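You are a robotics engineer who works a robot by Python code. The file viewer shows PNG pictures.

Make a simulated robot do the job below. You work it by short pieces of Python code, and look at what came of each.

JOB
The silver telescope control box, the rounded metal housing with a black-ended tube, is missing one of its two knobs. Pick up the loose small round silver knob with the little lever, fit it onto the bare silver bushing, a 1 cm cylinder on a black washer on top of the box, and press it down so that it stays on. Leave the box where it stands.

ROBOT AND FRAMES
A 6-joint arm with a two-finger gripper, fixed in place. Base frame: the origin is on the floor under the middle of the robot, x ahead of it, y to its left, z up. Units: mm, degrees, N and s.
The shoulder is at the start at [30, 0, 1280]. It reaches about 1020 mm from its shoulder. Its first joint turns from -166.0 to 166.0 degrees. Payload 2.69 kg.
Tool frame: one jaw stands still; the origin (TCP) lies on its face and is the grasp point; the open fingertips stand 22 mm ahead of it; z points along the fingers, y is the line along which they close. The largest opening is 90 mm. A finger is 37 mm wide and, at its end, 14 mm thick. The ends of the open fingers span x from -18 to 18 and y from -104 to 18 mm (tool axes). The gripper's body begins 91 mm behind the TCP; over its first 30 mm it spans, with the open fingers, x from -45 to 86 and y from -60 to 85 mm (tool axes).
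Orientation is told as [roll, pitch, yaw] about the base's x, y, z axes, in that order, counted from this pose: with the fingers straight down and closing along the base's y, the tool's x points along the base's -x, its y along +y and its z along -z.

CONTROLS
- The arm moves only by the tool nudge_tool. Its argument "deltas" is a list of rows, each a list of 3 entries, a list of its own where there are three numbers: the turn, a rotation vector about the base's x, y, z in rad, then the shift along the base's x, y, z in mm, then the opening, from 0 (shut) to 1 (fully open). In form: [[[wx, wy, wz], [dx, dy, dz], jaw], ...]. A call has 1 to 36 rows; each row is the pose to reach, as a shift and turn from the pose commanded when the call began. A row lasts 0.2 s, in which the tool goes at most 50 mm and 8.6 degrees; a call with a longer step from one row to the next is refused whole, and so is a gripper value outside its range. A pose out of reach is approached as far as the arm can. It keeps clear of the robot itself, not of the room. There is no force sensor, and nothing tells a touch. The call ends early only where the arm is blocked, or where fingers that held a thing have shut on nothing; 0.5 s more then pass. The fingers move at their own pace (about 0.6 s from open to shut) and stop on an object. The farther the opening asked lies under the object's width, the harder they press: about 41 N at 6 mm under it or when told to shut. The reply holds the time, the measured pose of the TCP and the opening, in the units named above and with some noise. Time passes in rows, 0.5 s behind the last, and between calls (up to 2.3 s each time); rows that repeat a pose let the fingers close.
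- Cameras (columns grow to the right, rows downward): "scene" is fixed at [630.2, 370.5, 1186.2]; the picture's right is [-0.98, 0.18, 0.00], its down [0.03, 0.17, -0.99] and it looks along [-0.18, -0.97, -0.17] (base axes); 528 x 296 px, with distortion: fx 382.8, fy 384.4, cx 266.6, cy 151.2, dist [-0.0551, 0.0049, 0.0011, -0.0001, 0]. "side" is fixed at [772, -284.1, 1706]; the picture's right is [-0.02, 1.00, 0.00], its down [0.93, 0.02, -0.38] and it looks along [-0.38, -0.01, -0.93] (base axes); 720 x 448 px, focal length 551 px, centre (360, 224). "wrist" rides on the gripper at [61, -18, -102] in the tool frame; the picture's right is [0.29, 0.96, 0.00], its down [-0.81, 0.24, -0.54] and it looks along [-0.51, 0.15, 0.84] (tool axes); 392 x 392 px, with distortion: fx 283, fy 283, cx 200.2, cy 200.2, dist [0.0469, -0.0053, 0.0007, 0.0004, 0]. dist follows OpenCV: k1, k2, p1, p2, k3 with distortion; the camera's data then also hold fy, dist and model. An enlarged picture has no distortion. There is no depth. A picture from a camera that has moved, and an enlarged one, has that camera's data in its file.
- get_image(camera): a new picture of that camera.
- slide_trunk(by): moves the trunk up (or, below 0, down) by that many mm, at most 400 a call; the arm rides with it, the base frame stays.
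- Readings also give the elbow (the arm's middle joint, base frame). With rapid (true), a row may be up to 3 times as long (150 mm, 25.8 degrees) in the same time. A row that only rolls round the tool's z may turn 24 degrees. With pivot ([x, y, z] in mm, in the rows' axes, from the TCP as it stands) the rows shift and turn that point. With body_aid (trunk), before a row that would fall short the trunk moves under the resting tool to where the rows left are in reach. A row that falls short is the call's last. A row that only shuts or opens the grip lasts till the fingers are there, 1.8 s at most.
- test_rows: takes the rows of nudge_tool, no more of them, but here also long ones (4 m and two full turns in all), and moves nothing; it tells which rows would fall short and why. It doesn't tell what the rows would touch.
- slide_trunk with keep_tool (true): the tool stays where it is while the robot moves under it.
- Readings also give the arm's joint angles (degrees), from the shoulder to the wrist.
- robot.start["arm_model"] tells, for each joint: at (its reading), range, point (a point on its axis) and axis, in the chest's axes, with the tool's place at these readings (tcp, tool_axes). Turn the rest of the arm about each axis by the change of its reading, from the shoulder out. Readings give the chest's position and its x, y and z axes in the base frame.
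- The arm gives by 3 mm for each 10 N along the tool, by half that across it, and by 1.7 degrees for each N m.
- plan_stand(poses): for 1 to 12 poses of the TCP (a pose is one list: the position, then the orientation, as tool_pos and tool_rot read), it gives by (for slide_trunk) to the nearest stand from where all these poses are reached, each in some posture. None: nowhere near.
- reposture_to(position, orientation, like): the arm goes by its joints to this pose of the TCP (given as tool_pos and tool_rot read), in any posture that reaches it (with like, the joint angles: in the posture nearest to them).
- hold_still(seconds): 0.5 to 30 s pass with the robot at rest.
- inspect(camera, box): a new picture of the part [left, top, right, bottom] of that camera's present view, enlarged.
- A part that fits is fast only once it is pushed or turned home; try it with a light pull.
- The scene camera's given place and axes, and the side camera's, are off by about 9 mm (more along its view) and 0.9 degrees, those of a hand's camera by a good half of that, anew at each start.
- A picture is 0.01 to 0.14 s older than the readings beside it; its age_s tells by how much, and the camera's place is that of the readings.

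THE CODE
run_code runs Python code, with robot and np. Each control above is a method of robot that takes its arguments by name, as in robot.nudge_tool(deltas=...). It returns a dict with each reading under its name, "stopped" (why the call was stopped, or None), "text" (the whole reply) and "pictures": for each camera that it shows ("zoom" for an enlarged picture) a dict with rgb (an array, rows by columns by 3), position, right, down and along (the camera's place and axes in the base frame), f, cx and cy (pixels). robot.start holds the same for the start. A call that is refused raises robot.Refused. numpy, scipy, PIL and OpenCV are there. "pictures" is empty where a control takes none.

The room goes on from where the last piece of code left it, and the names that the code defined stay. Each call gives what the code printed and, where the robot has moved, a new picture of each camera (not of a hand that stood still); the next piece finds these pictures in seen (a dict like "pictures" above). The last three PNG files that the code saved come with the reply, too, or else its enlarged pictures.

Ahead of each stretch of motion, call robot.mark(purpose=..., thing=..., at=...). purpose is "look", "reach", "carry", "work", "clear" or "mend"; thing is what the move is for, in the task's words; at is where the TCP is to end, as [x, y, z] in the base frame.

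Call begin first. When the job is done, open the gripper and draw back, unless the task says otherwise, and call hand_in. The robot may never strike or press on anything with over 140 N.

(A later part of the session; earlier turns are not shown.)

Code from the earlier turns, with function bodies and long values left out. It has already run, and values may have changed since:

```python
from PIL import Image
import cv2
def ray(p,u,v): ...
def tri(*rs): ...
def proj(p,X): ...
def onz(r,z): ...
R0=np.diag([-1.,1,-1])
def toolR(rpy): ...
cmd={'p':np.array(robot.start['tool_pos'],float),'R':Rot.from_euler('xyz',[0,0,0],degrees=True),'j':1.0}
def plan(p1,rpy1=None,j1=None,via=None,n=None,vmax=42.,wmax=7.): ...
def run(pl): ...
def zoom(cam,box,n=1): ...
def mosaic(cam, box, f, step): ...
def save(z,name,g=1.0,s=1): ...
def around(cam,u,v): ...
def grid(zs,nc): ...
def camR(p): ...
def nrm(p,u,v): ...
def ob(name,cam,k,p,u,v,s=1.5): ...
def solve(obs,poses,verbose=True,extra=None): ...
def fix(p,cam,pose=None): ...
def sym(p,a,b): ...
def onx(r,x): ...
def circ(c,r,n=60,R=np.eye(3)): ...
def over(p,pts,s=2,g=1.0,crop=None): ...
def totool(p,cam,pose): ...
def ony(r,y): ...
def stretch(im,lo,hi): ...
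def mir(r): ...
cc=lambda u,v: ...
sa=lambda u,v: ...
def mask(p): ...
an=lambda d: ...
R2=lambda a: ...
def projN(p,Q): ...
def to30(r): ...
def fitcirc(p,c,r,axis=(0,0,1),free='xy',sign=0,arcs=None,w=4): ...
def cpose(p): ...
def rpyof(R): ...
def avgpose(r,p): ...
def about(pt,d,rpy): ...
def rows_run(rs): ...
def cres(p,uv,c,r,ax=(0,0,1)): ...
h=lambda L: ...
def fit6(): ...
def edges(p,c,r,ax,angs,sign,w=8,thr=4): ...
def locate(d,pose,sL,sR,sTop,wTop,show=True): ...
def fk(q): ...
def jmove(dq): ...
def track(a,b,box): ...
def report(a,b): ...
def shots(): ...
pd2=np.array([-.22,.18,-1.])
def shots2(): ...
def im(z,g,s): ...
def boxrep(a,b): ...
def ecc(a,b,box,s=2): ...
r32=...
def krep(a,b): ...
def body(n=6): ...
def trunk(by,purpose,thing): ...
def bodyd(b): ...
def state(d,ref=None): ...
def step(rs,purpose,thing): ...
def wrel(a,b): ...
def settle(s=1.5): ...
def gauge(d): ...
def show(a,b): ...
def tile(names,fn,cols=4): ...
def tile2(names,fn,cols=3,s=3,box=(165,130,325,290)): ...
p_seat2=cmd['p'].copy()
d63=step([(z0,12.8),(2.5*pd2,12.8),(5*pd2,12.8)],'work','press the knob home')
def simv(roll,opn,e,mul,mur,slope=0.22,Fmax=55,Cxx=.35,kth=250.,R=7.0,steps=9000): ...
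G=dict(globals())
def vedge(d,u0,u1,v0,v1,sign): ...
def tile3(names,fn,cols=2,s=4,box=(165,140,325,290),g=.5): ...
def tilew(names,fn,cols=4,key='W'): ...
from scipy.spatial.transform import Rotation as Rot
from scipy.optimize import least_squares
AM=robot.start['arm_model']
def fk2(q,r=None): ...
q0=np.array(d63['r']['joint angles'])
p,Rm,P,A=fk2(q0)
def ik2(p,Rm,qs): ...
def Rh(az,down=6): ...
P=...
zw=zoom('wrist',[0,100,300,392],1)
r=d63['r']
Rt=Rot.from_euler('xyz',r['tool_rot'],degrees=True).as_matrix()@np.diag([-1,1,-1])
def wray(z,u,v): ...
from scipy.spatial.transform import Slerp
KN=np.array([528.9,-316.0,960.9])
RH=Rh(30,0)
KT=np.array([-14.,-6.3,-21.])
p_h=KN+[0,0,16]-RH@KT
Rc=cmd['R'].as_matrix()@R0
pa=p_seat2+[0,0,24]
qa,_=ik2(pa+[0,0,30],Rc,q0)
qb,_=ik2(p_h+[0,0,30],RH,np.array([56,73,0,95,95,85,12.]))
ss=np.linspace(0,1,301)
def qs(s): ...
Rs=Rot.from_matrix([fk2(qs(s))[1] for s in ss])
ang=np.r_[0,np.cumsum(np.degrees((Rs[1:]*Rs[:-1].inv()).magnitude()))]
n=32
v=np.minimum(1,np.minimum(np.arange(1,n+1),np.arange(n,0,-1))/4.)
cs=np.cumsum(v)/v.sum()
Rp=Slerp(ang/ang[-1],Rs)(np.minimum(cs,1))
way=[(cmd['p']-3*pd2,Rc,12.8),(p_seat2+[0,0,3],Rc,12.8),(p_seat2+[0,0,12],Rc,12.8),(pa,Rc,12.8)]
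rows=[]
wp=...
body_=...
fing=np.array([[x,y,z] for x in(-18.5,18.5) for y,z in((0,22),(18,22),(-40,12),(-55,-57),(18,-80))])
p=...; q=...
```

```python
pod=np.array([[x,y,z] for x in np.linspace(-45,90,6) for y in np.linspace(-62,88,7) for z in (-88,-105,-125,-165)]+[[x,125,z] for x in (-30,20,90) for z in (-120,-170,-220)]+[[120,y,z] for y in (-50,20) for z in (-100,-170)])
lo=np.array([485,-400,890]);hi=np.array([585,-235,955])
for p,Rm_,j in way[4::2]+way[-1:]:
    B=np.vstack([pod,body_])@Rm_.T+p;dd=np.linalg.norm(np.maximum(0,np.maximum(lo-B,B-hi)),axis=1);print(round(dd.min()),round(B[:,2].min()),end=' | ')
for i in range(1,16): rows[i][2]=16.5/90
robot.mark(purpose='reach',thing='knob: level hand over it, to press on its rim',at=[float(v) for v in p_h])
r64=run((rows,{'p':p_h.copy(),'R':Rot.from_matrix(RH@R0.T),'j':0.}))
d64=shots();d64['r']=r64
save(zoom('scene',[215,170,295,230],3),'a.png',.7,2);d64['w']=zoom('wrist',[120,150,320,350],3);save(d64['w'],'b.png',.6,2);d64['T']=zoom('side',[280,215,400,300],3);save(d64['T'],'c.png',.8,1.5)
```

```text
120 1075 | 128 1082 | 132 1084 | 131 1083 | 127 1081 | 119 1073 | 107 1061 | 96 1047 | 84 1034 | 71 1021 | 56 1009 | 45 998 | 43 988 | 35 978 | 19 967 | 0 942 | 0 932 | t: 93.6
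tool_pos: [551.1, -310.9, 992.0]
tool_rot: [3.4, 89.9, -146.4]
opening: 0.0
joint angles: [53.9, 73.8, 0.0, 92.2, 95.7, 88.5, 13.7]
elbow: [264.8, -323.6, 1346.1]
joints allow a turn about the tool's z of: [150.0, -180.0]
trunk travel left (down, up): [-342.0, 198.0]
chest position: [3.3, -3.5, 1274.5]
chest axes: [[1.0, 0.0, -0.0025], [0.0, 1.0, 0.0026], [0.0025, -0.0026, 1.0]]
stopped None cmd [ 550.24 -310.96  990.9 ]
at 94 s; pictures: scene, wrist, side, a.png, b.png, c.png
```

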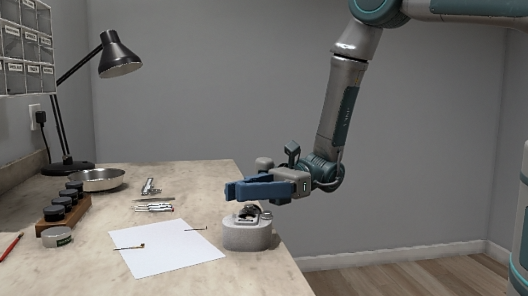

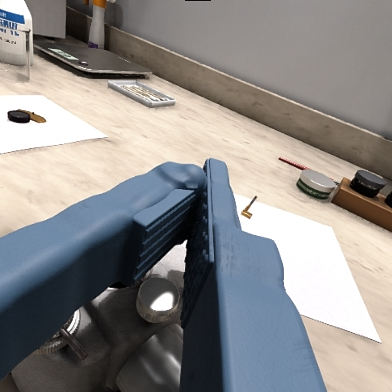

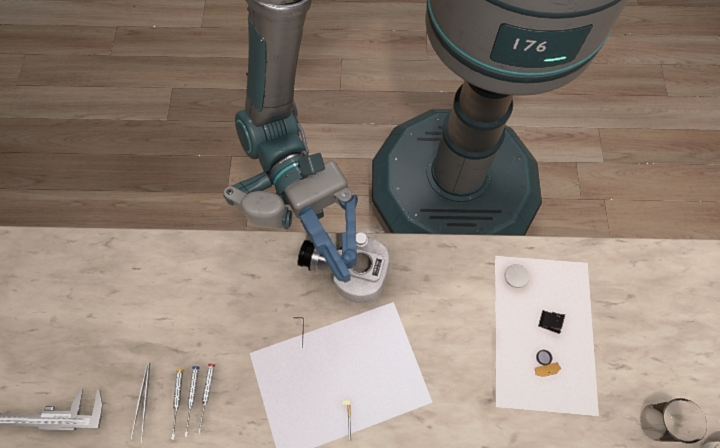

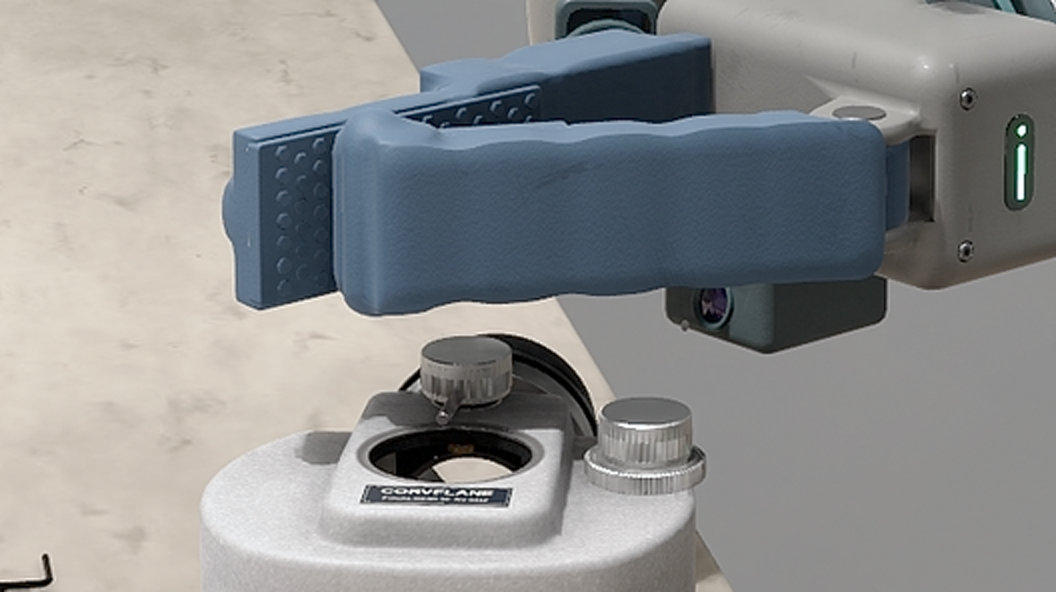

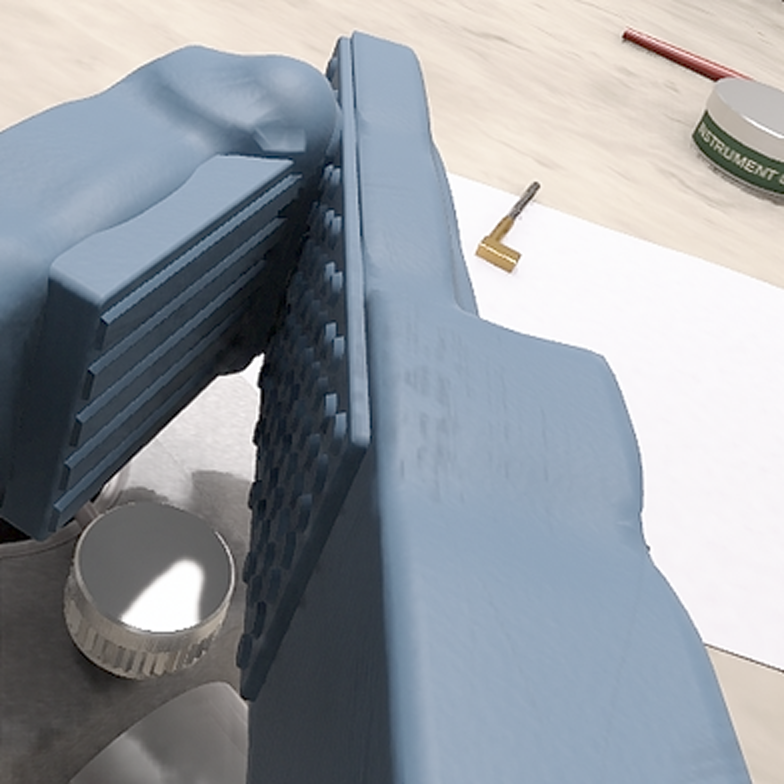

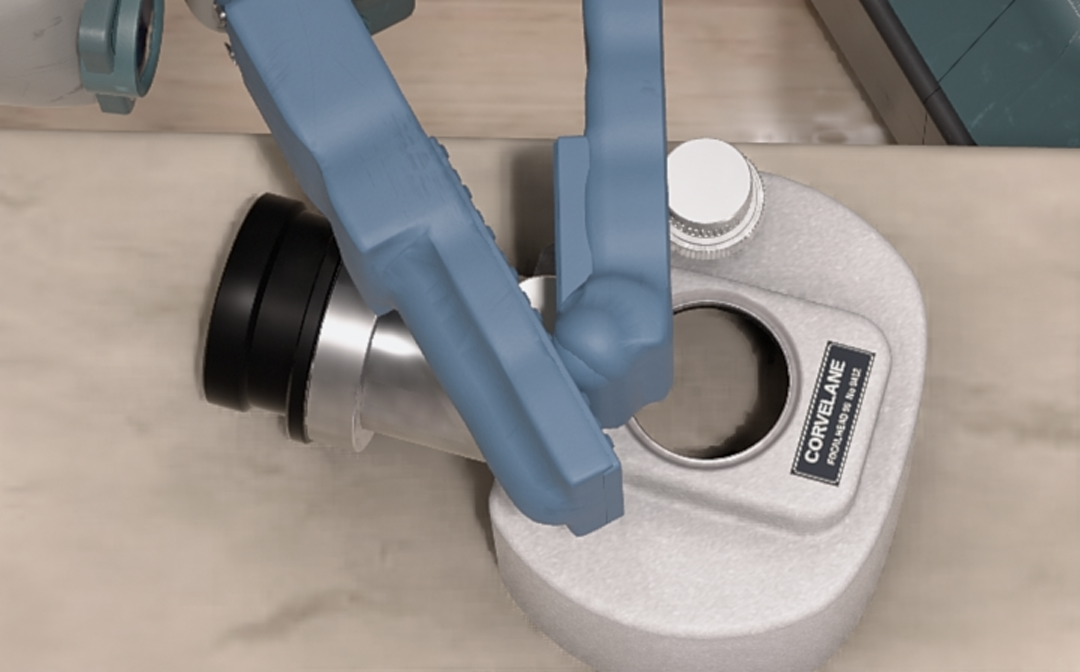

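```python
boxrep(d63,d64)
def toolR(r): return Rot.from_euler('xyz',r['tool_rot'],degrees=True).as_matrix()@R0
def ray(z,u,v):
    d=np.array(z['along'])+(u-z['cx'])/z['f']*np.array(z['right'])+(v-z['cy'])/z['f']*np.array(z['down']);return np.array(z['position'],float),d/np.linalg.norm(d)
def tray(z,r,u,v):
    o,d=ray(z,u,v);Rt=toolR(r);return Rt.T@(o-r['tool_pos']),Rt.T@d
print(toolR(r64).round(3))
z=d64['w']
for nme,(u,v) in dict(tip=(345,37),rt=(362,447),rb=(247,700)).items():
    o,d=tray(z,r64,u/2,v/2);print(nme,(o-d*(o[1]-.8)/d[1]).round(1))
for nme,(u,v),x in [('mp rear top',(103,305),5),('mp rear bot',(45,540),-22.6),('mp front top',(292,162),5),('mp low edge',(220,378),-22.6),('fp low edge',(262,400),-24),('fp low edge',(243,650),-24)]:
    o,d=tray(z,r64,u/2,v/2);print(nme,(o-d*(o[0]-x)/d[0]).round(1),'slope',(d[1:]/-d[0]).round(3))
o,d=tray(z,r64,155/2,567/2);d1=tray(z,r64,74/2,567/2)[1];d2=tray(z,r64,237/2,567/2)[1];dist=17/np.arccos(d1@d2);print('knob by size',(o+d*dist).round(1))
print('knob kin',(toolR(r64).T@(KN-r64['tool_pos'])).round(1),'ray at x=-39.9',(o-d*(o[0]+39.9)/d[0]).round(1))
T=zoom('side',[318,228,372,282],6);save(T,'a.png',.9,2)
S=zoom('scene',[218,176,278,210],6);save(S,'b.png',.7,2.5)
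save(zoom('wrist',[125,205,235,315],4),'c.png',.5,2.5)
```

```text
left base [0. 0.] 0.99
right base [0.11 0.  ] 0.97
knob2 [0. 0.] 0.9
label [0. 0.] 0.99
[[ 0.001  0.503  0.864]
 [ 0.001 -0.864  0.503]
 [ 1.     0.    -0.002]]
tip [10.3  0.8 19.2]
rt [  9.1   0.8 -47.4]
rb [-22.4   0.8 -46.8]
mp rear top [  5.  -19.  -33.5] slope [-0.007  1.23 ]
mp rear bot [-22.6 -18.9 -34.4] slope [-0.004  0.82 ]
mp front top [ 5.  -3.9 -3.8] slope [0.257 1.749]
mp low edge [-22.6  -4.4  -7.6] slope [0.168 1.136]
fp low edge [-24.    1.   -8.1] slope [0.227 1.111]
fp low edge [-24.    0.5 -40.9] slope [0.222 0.731]
knob by size [-34.4  -7.2 -25.4]
knob kin [-31.1  -6.8 -21.7] ray at x=-39.9 [-39.9  -6.5 -20.9]
at 94 s; pictures: a.png, b.png, c.png
```

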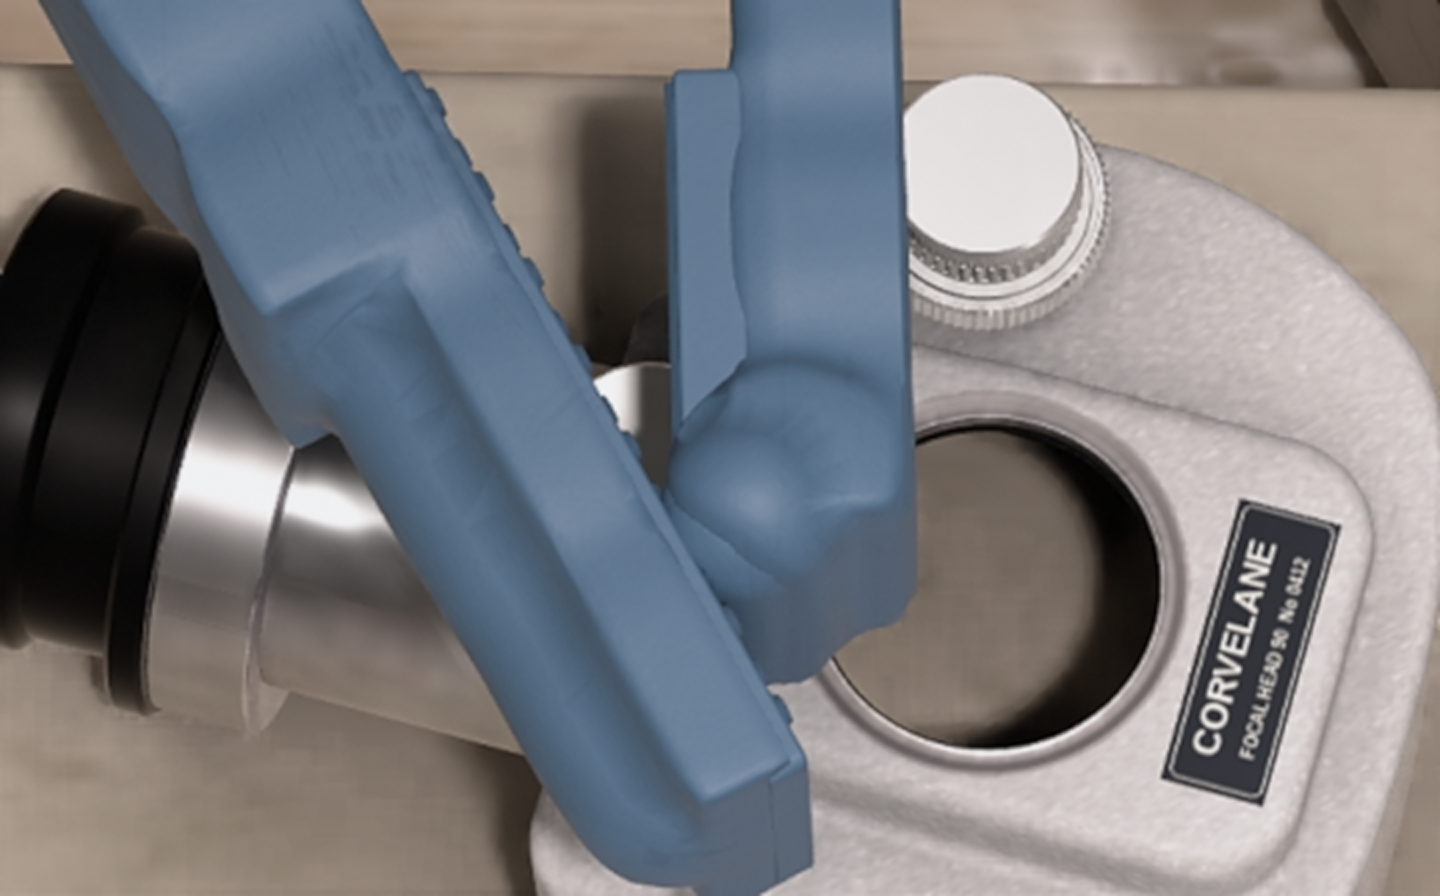

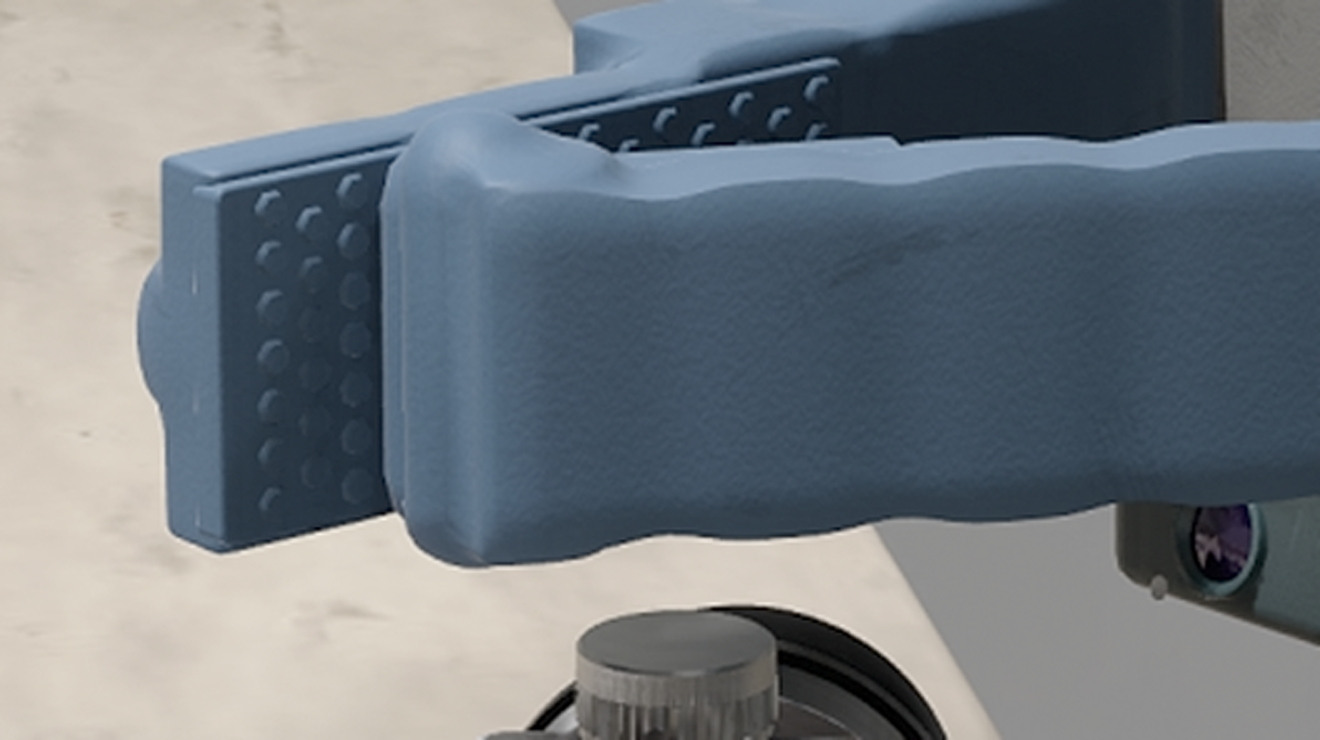

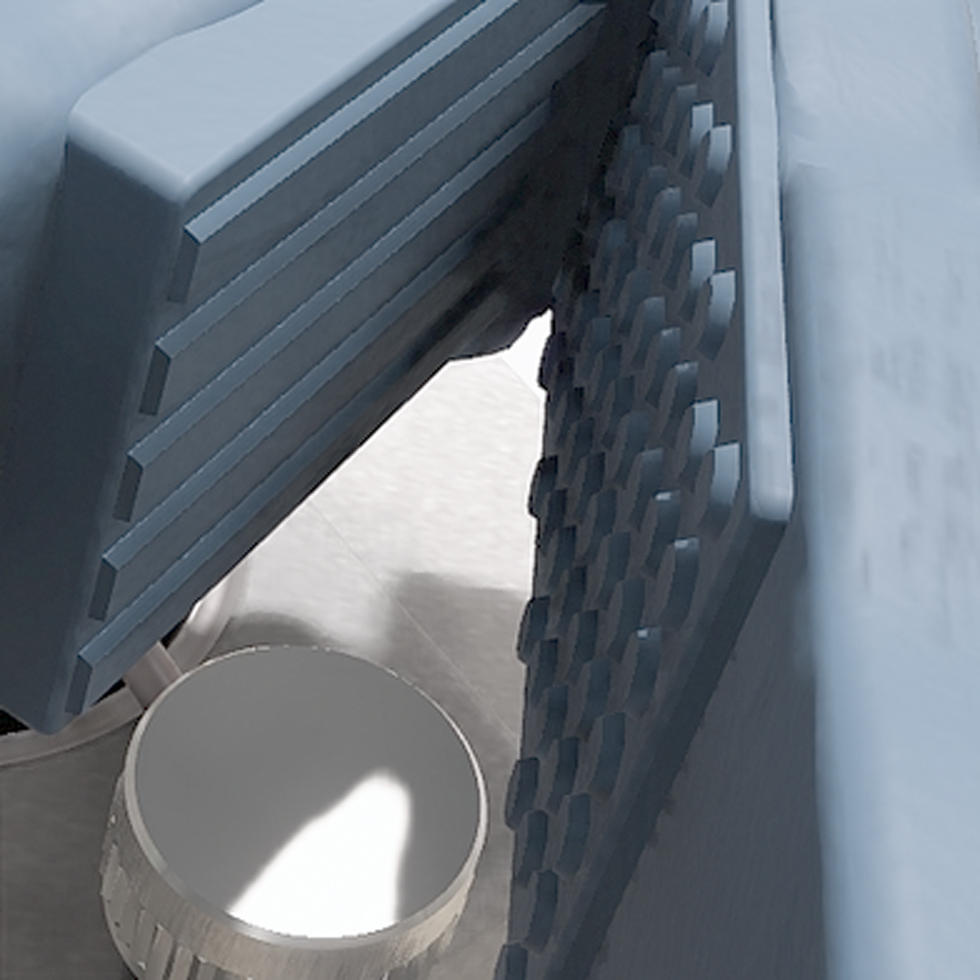

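```python
def Rhr(az,roll,down=0): return Rh(az,down)@Rot.from_euler('z',-roll,degrees=True).as_matrix()
KT=np.array([-14.6,-5.6,-20.8])
def hmove(ks,Rm1,purpose,thing,j=None):
    # ks: way points of the tool point KT (commanded), the turn is spread over them
    Rc=cmd['R'].as_matrix()@R0;w=Rot.from_matrix(Rm1@Rc.T).as_rotvec();rows=[];n=len(ks)
    js=[cmd['j']*90]*n if j is None else j
    for i,k in enumerate(ks):
        s=.5-.5*np.cos(np.pi*(i+1)/n);Ri=Rot.from_rotvec(w*s).as_matrix()@Rc;p=np.array(k)-Ri@KT
        rows.append([[float(a) for a in w*s],[float(a) for a in p-cmd['p']],float(js[i]/90)])
    robot.mark(purpose=purpose,thing=thing,at=[float(v) for v in p])
    r=robot.nudge_tool(deltas=rows);cmd.update(p=p,R=Rot.from_matrix(Rm1@R0.T),j=js[-1]/90);return hlook(r)
def kcmd(): return cmd['p']+cmd['R'].as_matrix()@R0@KT
def hlook(r):
    Rt=toolR(r);Rc=cmd['R'].as_matrix()@R0
    print(r['t'],'KT',(r['tool_pos']+Rt@KT).round(1),'cmd',kcmd().round(1),'turn dev (tool)',np.degrees(Rot.from_matrix(Rc.T@Rt).as_rotvec()).round(1),r['opening'],r['joint angles'],r['chest axes'][2],r['stopped'])
    d=shots();d['r']=r;d['w']=zoom('wrist',[125,205,235,315],4);return d
print(Rhr(42,5)[2].round(3))
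k0=kcmd();off=np.array([.86,.06,1.1]);k1=KN-off+[0,0,4.5]
d65=hmove([k0+(k1-k0)*s for s in (.1,.35,.68,.92,1)],Rhr(42,5),'reach','knob: level hand over it, to press on its rim')
save(d65['S'],'a.png',.7,2);show(d64,d65);save(d65['w'],'c.png',.5,2.5)
```

```text
[0.996 0.087 0.   ]
95.0 KT [ 526.9 -315.   963.7] cmd [ 528.  -316.1  964.3] turn dev (tool) [ 0.2 -0.1  0.4] 0.0 [53.9, 77.9, 0.0, 81.8, 84.3, 92.0, 15.4] [0.0027, -0.0028, 1.0] None
at 95 s; pictures: scene, wrist, side, a.png, b.png, c.png
```

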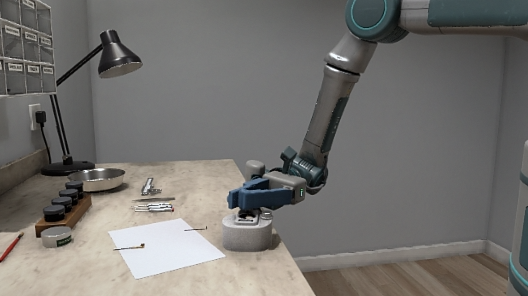

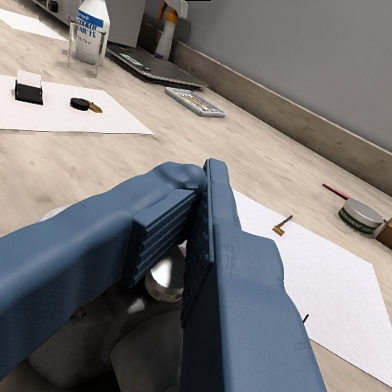

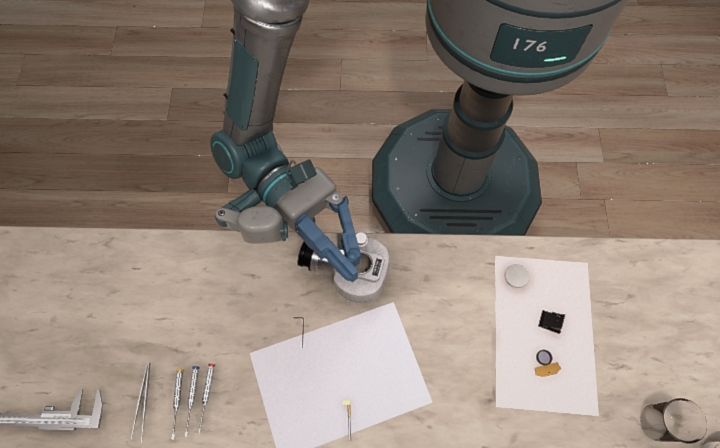

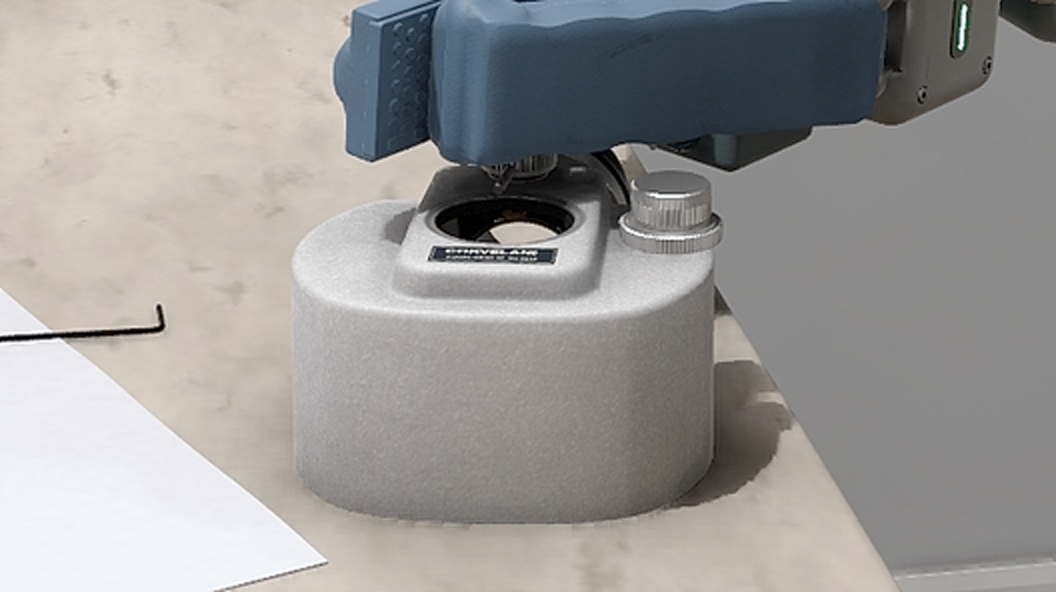

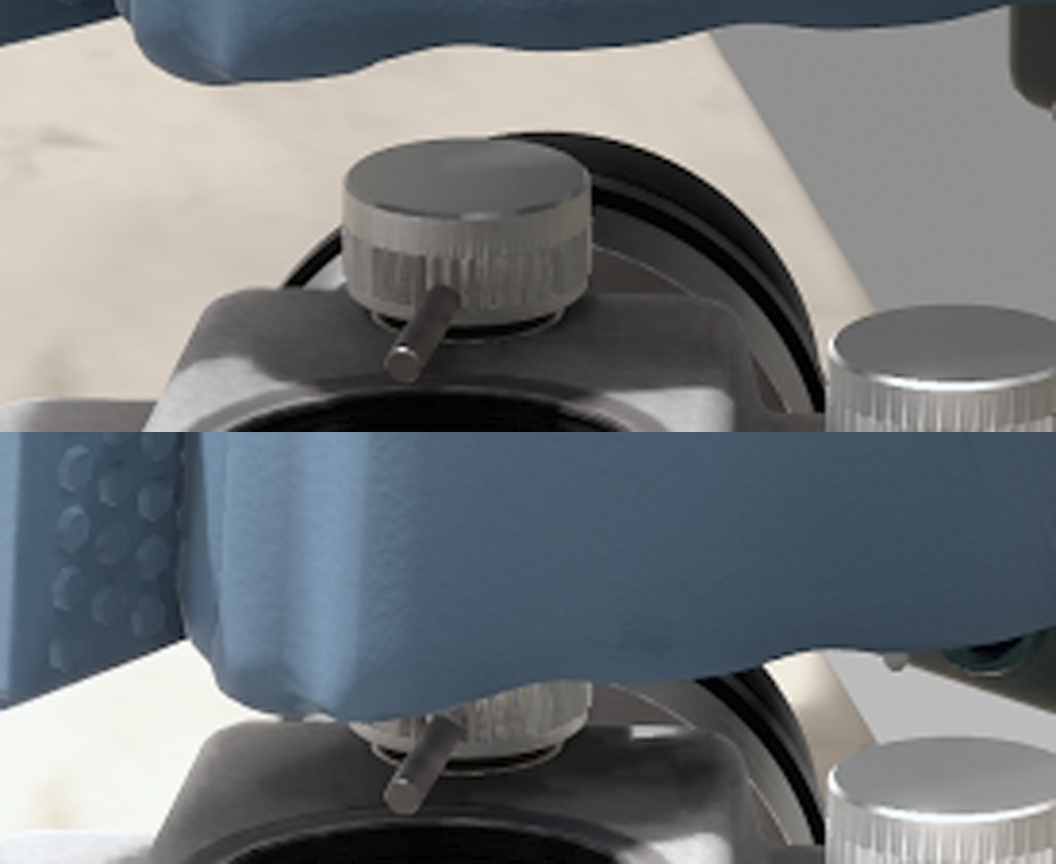

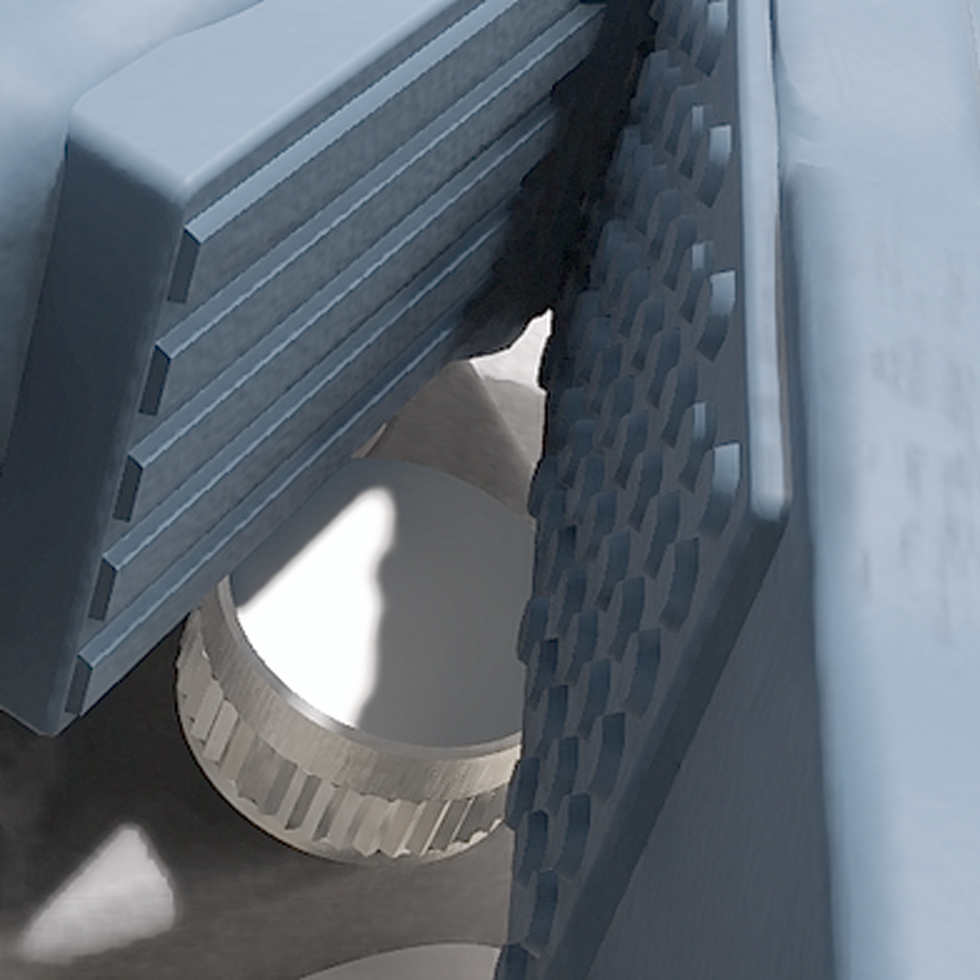

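```python
zW=d65['w']
def camdir(u,v,s=2.5): return np.array([(u/s-zW['cx'])/zW['f'],(v/s-zW['cy'])/zW['f'],1.])
# mean camera pose in the tool frame (nominal), then fitted to the pads' corners
Rw0=toolR(d65['r']).T@np.c_[zW['right'],zW['down'],zW['along']]
obs=[((765,515),'ft'),((186,195),'mt'),((50,735),'mb')]
o=np.array([61+6.6,-18,-102+2.4])
def onx(u,v,x): d=Rw0@camdir(u,v);return (o+d*(x-o[0])/d[0])[1:]
def kfit(pts,x):
    P=np.array([onx(u,v,x) for u,v in pts]);s=least_squares(lambda c:np.linalg.norm(P-c[:2],axis=1)-c[2],[-5,-20,8]);return s.x
F1,F2=onx(548,420,-15.3),onx(512,880,-15.3);M1,M2=onx(450,362,-14),onx(80,718,-14)
def ld(c,A,B): t=(B-A)/np.linalg.norm(B-A);return abs(t[0]*(c-A)[1]-t[1]*(c-A)[0])
print(F1,F2,M1,M2,'mp top',onx(186,195,14),'bot',onx(50,735,-14))
pts=[(380,457),(450,472),(520,510),(232,590),(262,660),(340,722),(440,746),(510,736)]
for x in(-16.5,-17.4,-18.5):
    c=kfit(pts,x);print(x,c.round(2),'to fixed %.1f to moving %.1f'%(ld(c[:2],F1,F2),ld(c[:2],M1,M2)))
T=zoom('side',[318,228,372,282],6);save(T,'a.png',.9,2)
```

```text
[ 1.02273297 -7.78350075] [  0.61747781 -34.41540925] [-4.29691551 -6.71628928] [-17.3958635  -31.82064674] mp top [-18.34374588 -33.42533004] bot [-18.35651048 -32.89590173]
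-16.5 [ -4.42 -19.55   8.2 ] to fixed 5.3 to moving 5.8
-17.4 [ -4.27 -18.69   8.29] to fixed 5.1 to moving 5.6
-18.5 [ -4.09 -17.65   8.39] to fixed 5.0 to moving 5.2
at 95 s; pictures: a.png
```

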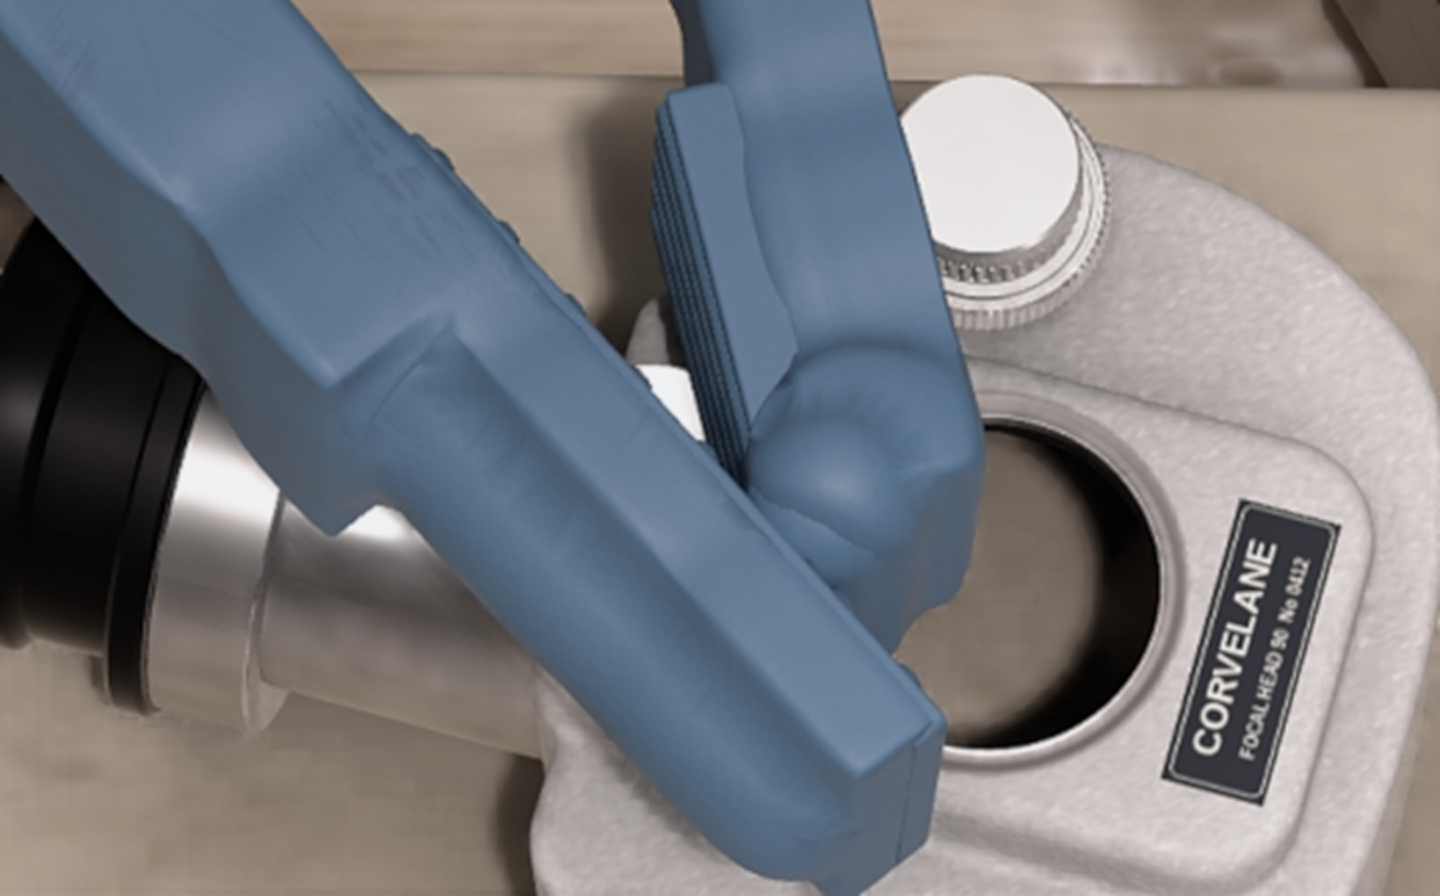

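```python
Rn=Rhr(42,5);ty=Rh(42,0)[:,1];tz=Rh(42,0)[:,2];up=np.array([0,0,1.])
k0=kcmd();a=1.45*ty+2.8*tz
d66=hmove([k0+.7*a-.3*up,k0+a-1.6*up,k0+a-3.6*up],Rn,'work','press the knob home by its rim')
show(d65,d66);save(d66['w'],'c.png',.5,2.5);boxrep(d65,d66)
```

```text
95.8 KT [ 530.8 -315.   962.4] cmd [ 531.1 -315.3  960.7] turn dev (tool) [ 0.1 -0.1  0.4] 0.0 [53.6, 78.2, 0.0, 81.3, 84.6, 91.9, 15.5] [0.0027, -0.0028, 1.0] None
left base [0. 0.] 1.0
right base [0. 0.] 1.0
knob2 [0. 0.] 0.81
label [0. 0.] 1.0
at 96 s; pictures: scene, wrist, side, b.png, c.png
```

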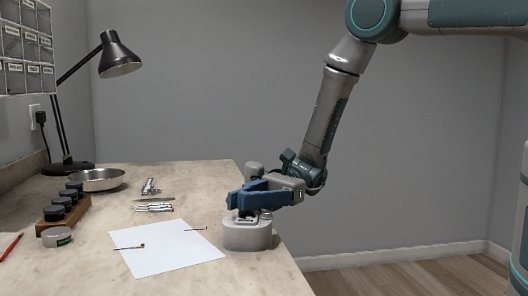

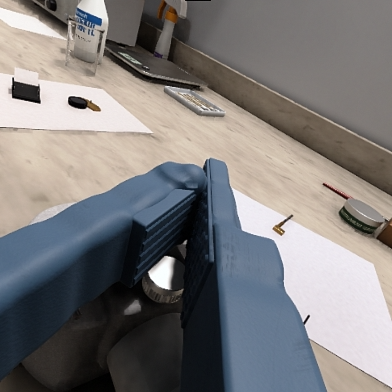

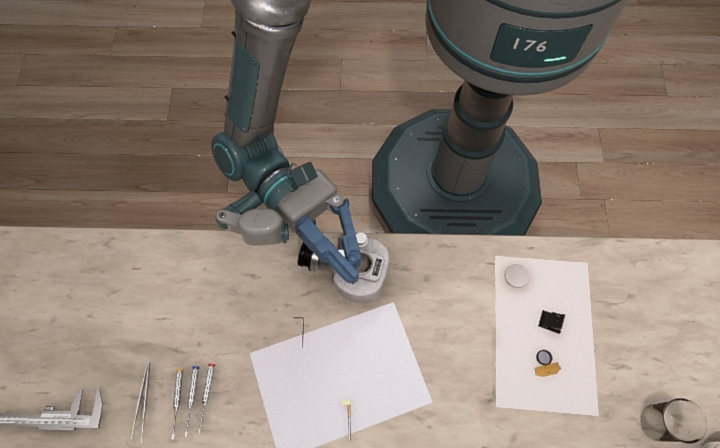

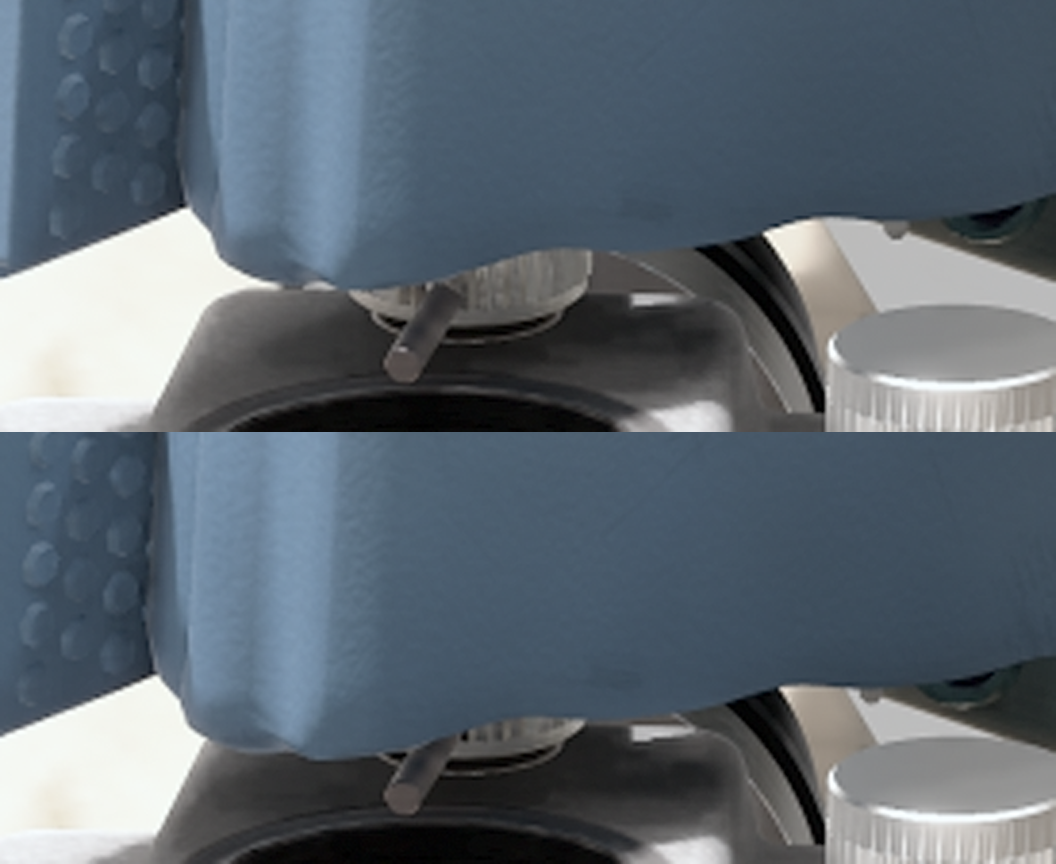

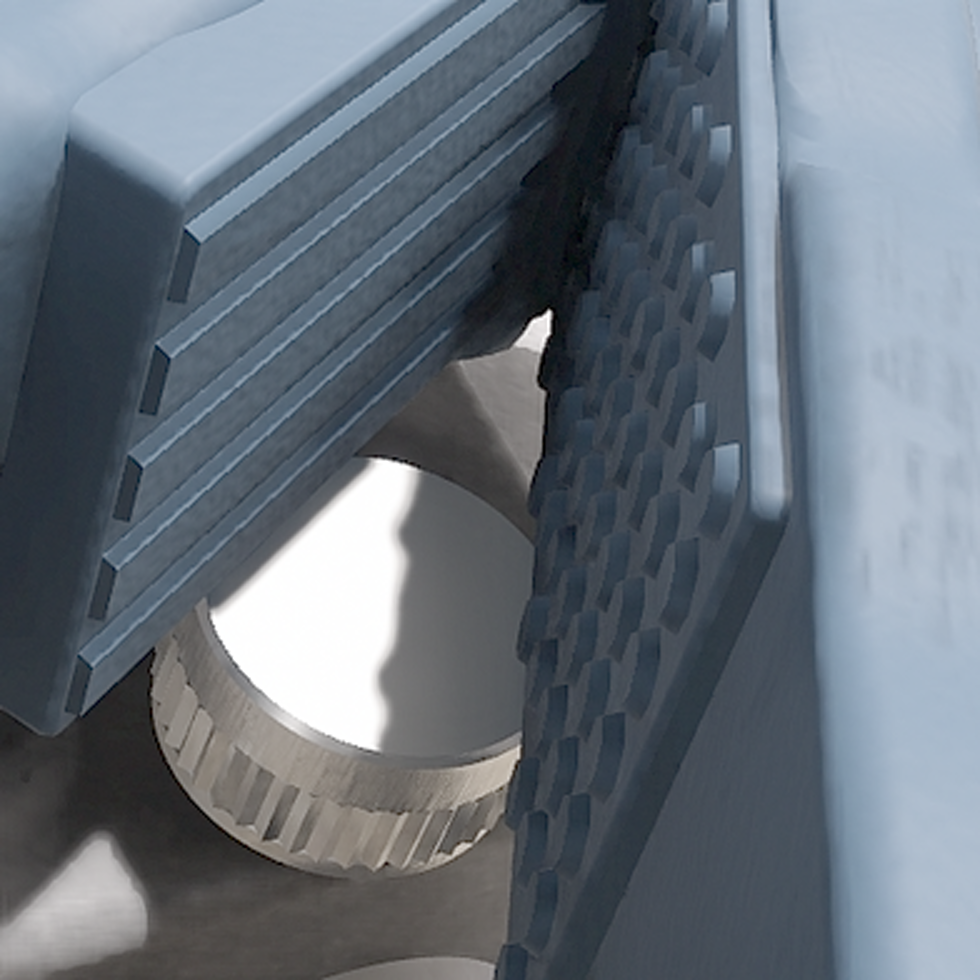

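```python
def Jac(q,pt=None):
    p,Rm,P,A=fk2(q);pt=p if pt is None else p+Rm@pt
    return np.array([np.r_[np.cross(A[i],pt-P[i]),A[i]] for i in (0,1,3,4,5,6)]).T
J=Jac(np.array(r32['joint angles']),np.array([0,0,22.]))
dq=np.linalg.solve(J,np.r_[4.4+2.7,-3.6-1.3,20-1.9,np.radians([-.3,.3,0])]);tq=J.T@np.r_[0,0,63,0,0,0]/1000
print(np.degrees(dq).round(2),tq.round(1),(np.degrees(dq)/tq).round(3))
pts=[(370,455),(450,478),(520,522),(212,605),(245,670),(340,742),(440,757),(510,741)]
for x in(-14.5,-15.5,-16.5):
    c=kfit(pts,x);print(x,c.round(2),'to fixed %.1f to moving %.1f'%(ld(c[:2],F1,F2),ld(c[:2],M1,M2)))
k0=kcmd()
d67=hmove([k0-1.4*up,k0-2.5*up],Rn,'work','press the knob home by its rim')
show(d66,d67);save(d67['w'],'c.png',.5,2.5);boxrep(d65,d67)
```

```text
[-0.1  -0.74 -1.92 -0.25  2.79  0.07] [  0.  -37.1 -14.3  -1.    3.7  -0. ] [  -2.094    0.02     0.135    0.236    0.76  -353.531]
-14.5 [ -5.38 -21.91   8.25] to fixed 6.2 to moving 6.1
-15.5 [ -5.23 -20.96   8.35] to fixed 6.0 to moving 5.8
-16.5 [ -5.07 -20.02   8.45] to fixed 5.9 to moving 5.5
96.4 KT [ 531.2 -314.1  960.7] cmd [ 531.1 -315.3  958.2] turn dev (tool) [ 0.1 -0.1  0.3] 0.0 [53.6, 78.4, 0.0, 81.2, 84.7, 91.9, 15.4] [0.0025, -0.0027, 1.0] None
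left base [0. 0.] 0.99
right base [0. 0.] 1.0
knob2 [0. 0.] 0.75
label [0. 0.] 1.0
at 96 s; pictures: scene, wrist, side, b.png, c.png
```

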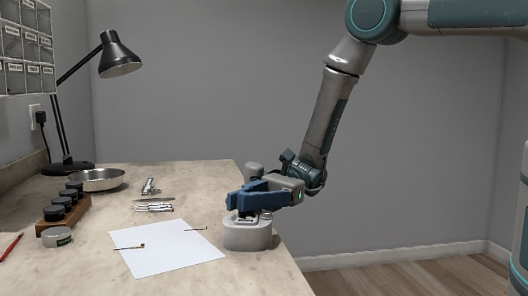

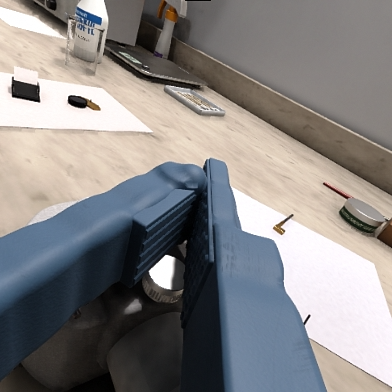

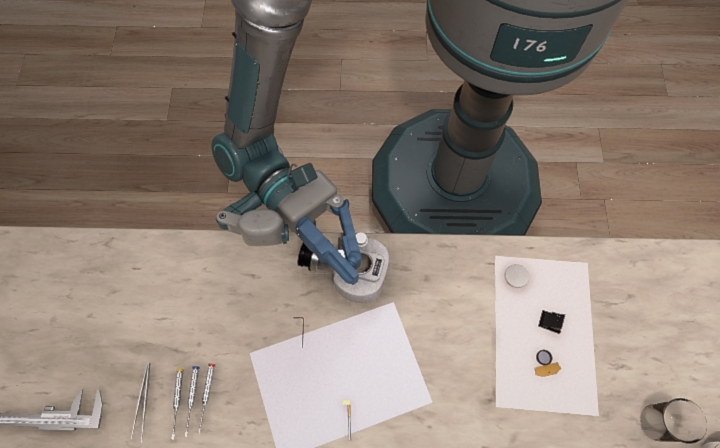

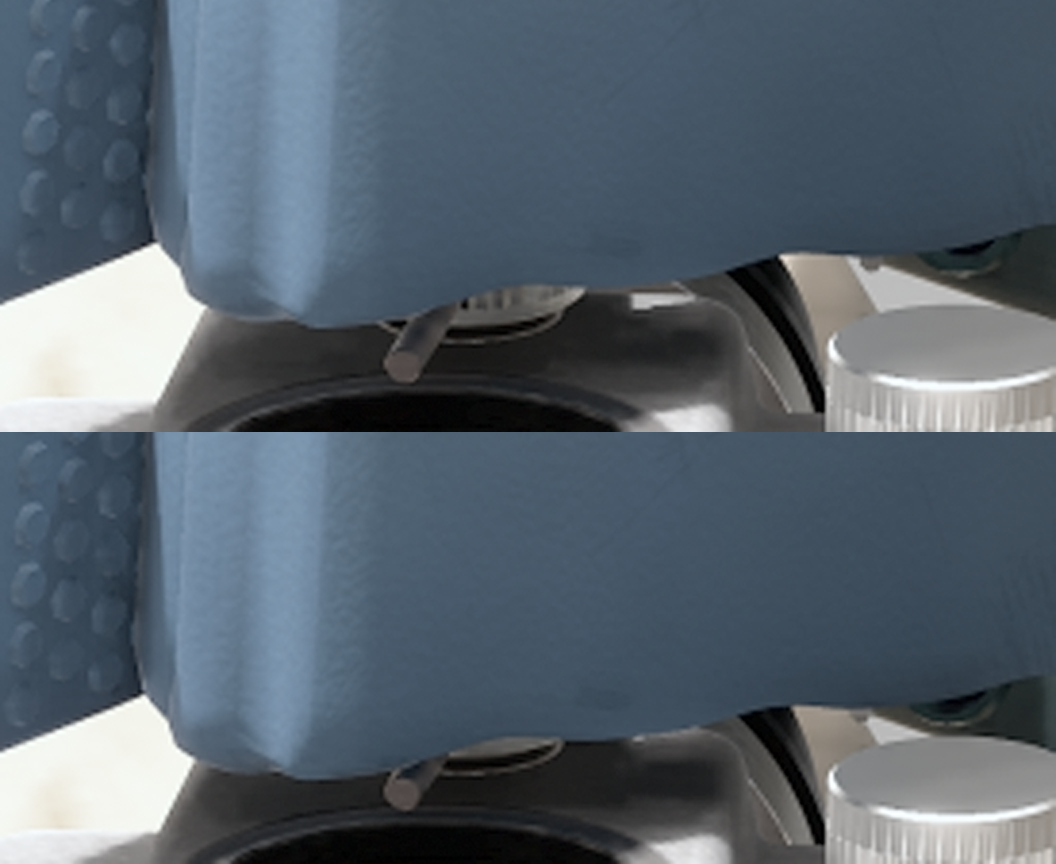

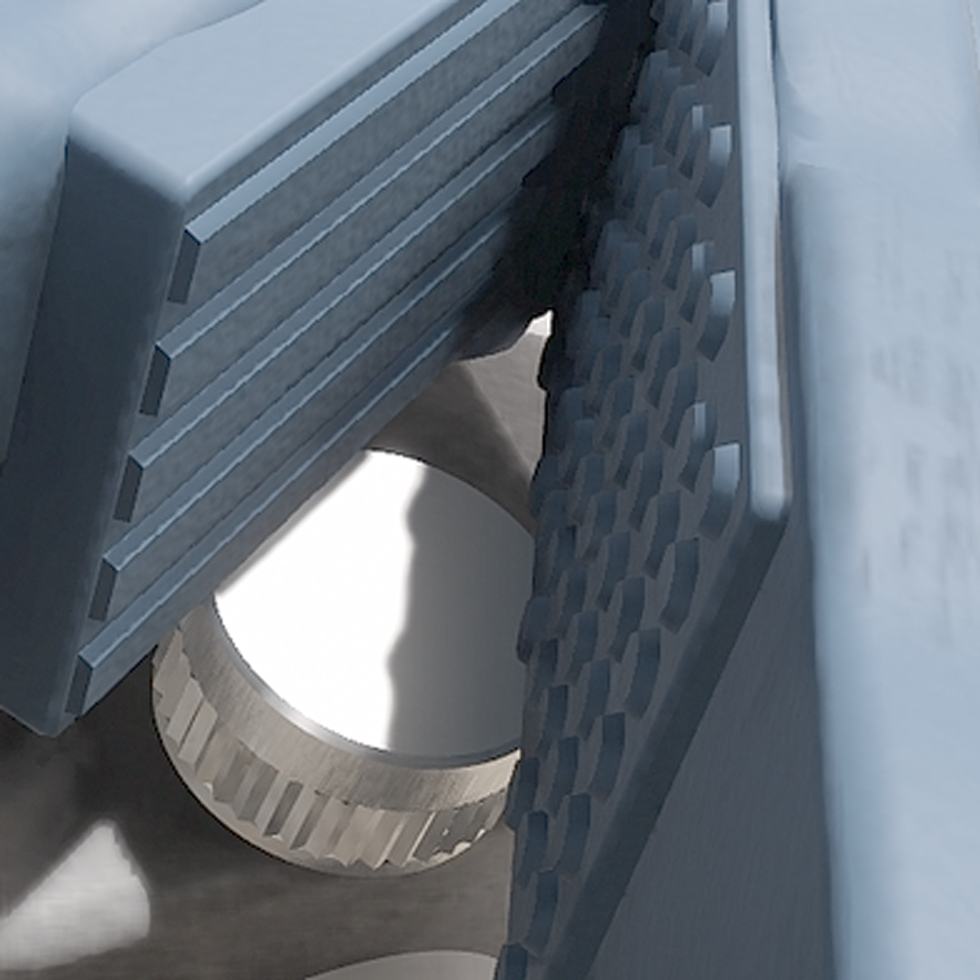

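```python
pd3=np.array([-.15,.08,-1.]);k_touch=kcmd()
d68=hmove([k_touch+1.3*pd3,k_touch+2.5*pd3],Rn,'work','press the knob home by its rim')
def show3(ds,fn='b.png',s=4):
    ims=[im(d['S2'],.5,s)[205*s:285*s,150*s:330*s].copy() for d in ds]
    for a in ims:
        for v in range(5,80,10): a[v*s,::8]=(255,0,0)
    Image.fromarray(np.vstack(ims)).save(fn)
show3([d65,d67,d68]);save(d68['w'],'c.png',.5,2.5);boxrep(d65,d68)
```

```text
96.9 KT [ 531.  -314.6  960.3] cmd [ 530.7 -315.1  955.7] turn dev (tool) [ 0.1 -0.  -0.1] 0.0 [53.6, 78.6, 0.0, 80.8, 84.6, 92.0, 15.2] [0.0021, -0.0022, 1.0] None
left base [-0.11  0.  ] 0.97
right base [-0.11  0.  ] 0.99
knob2 [ 0.   -0.33] 0.7
label [ 0.   -0.45] 0.97
at 97 s; pictures: scene, wrist, side, b.png, c.png
```

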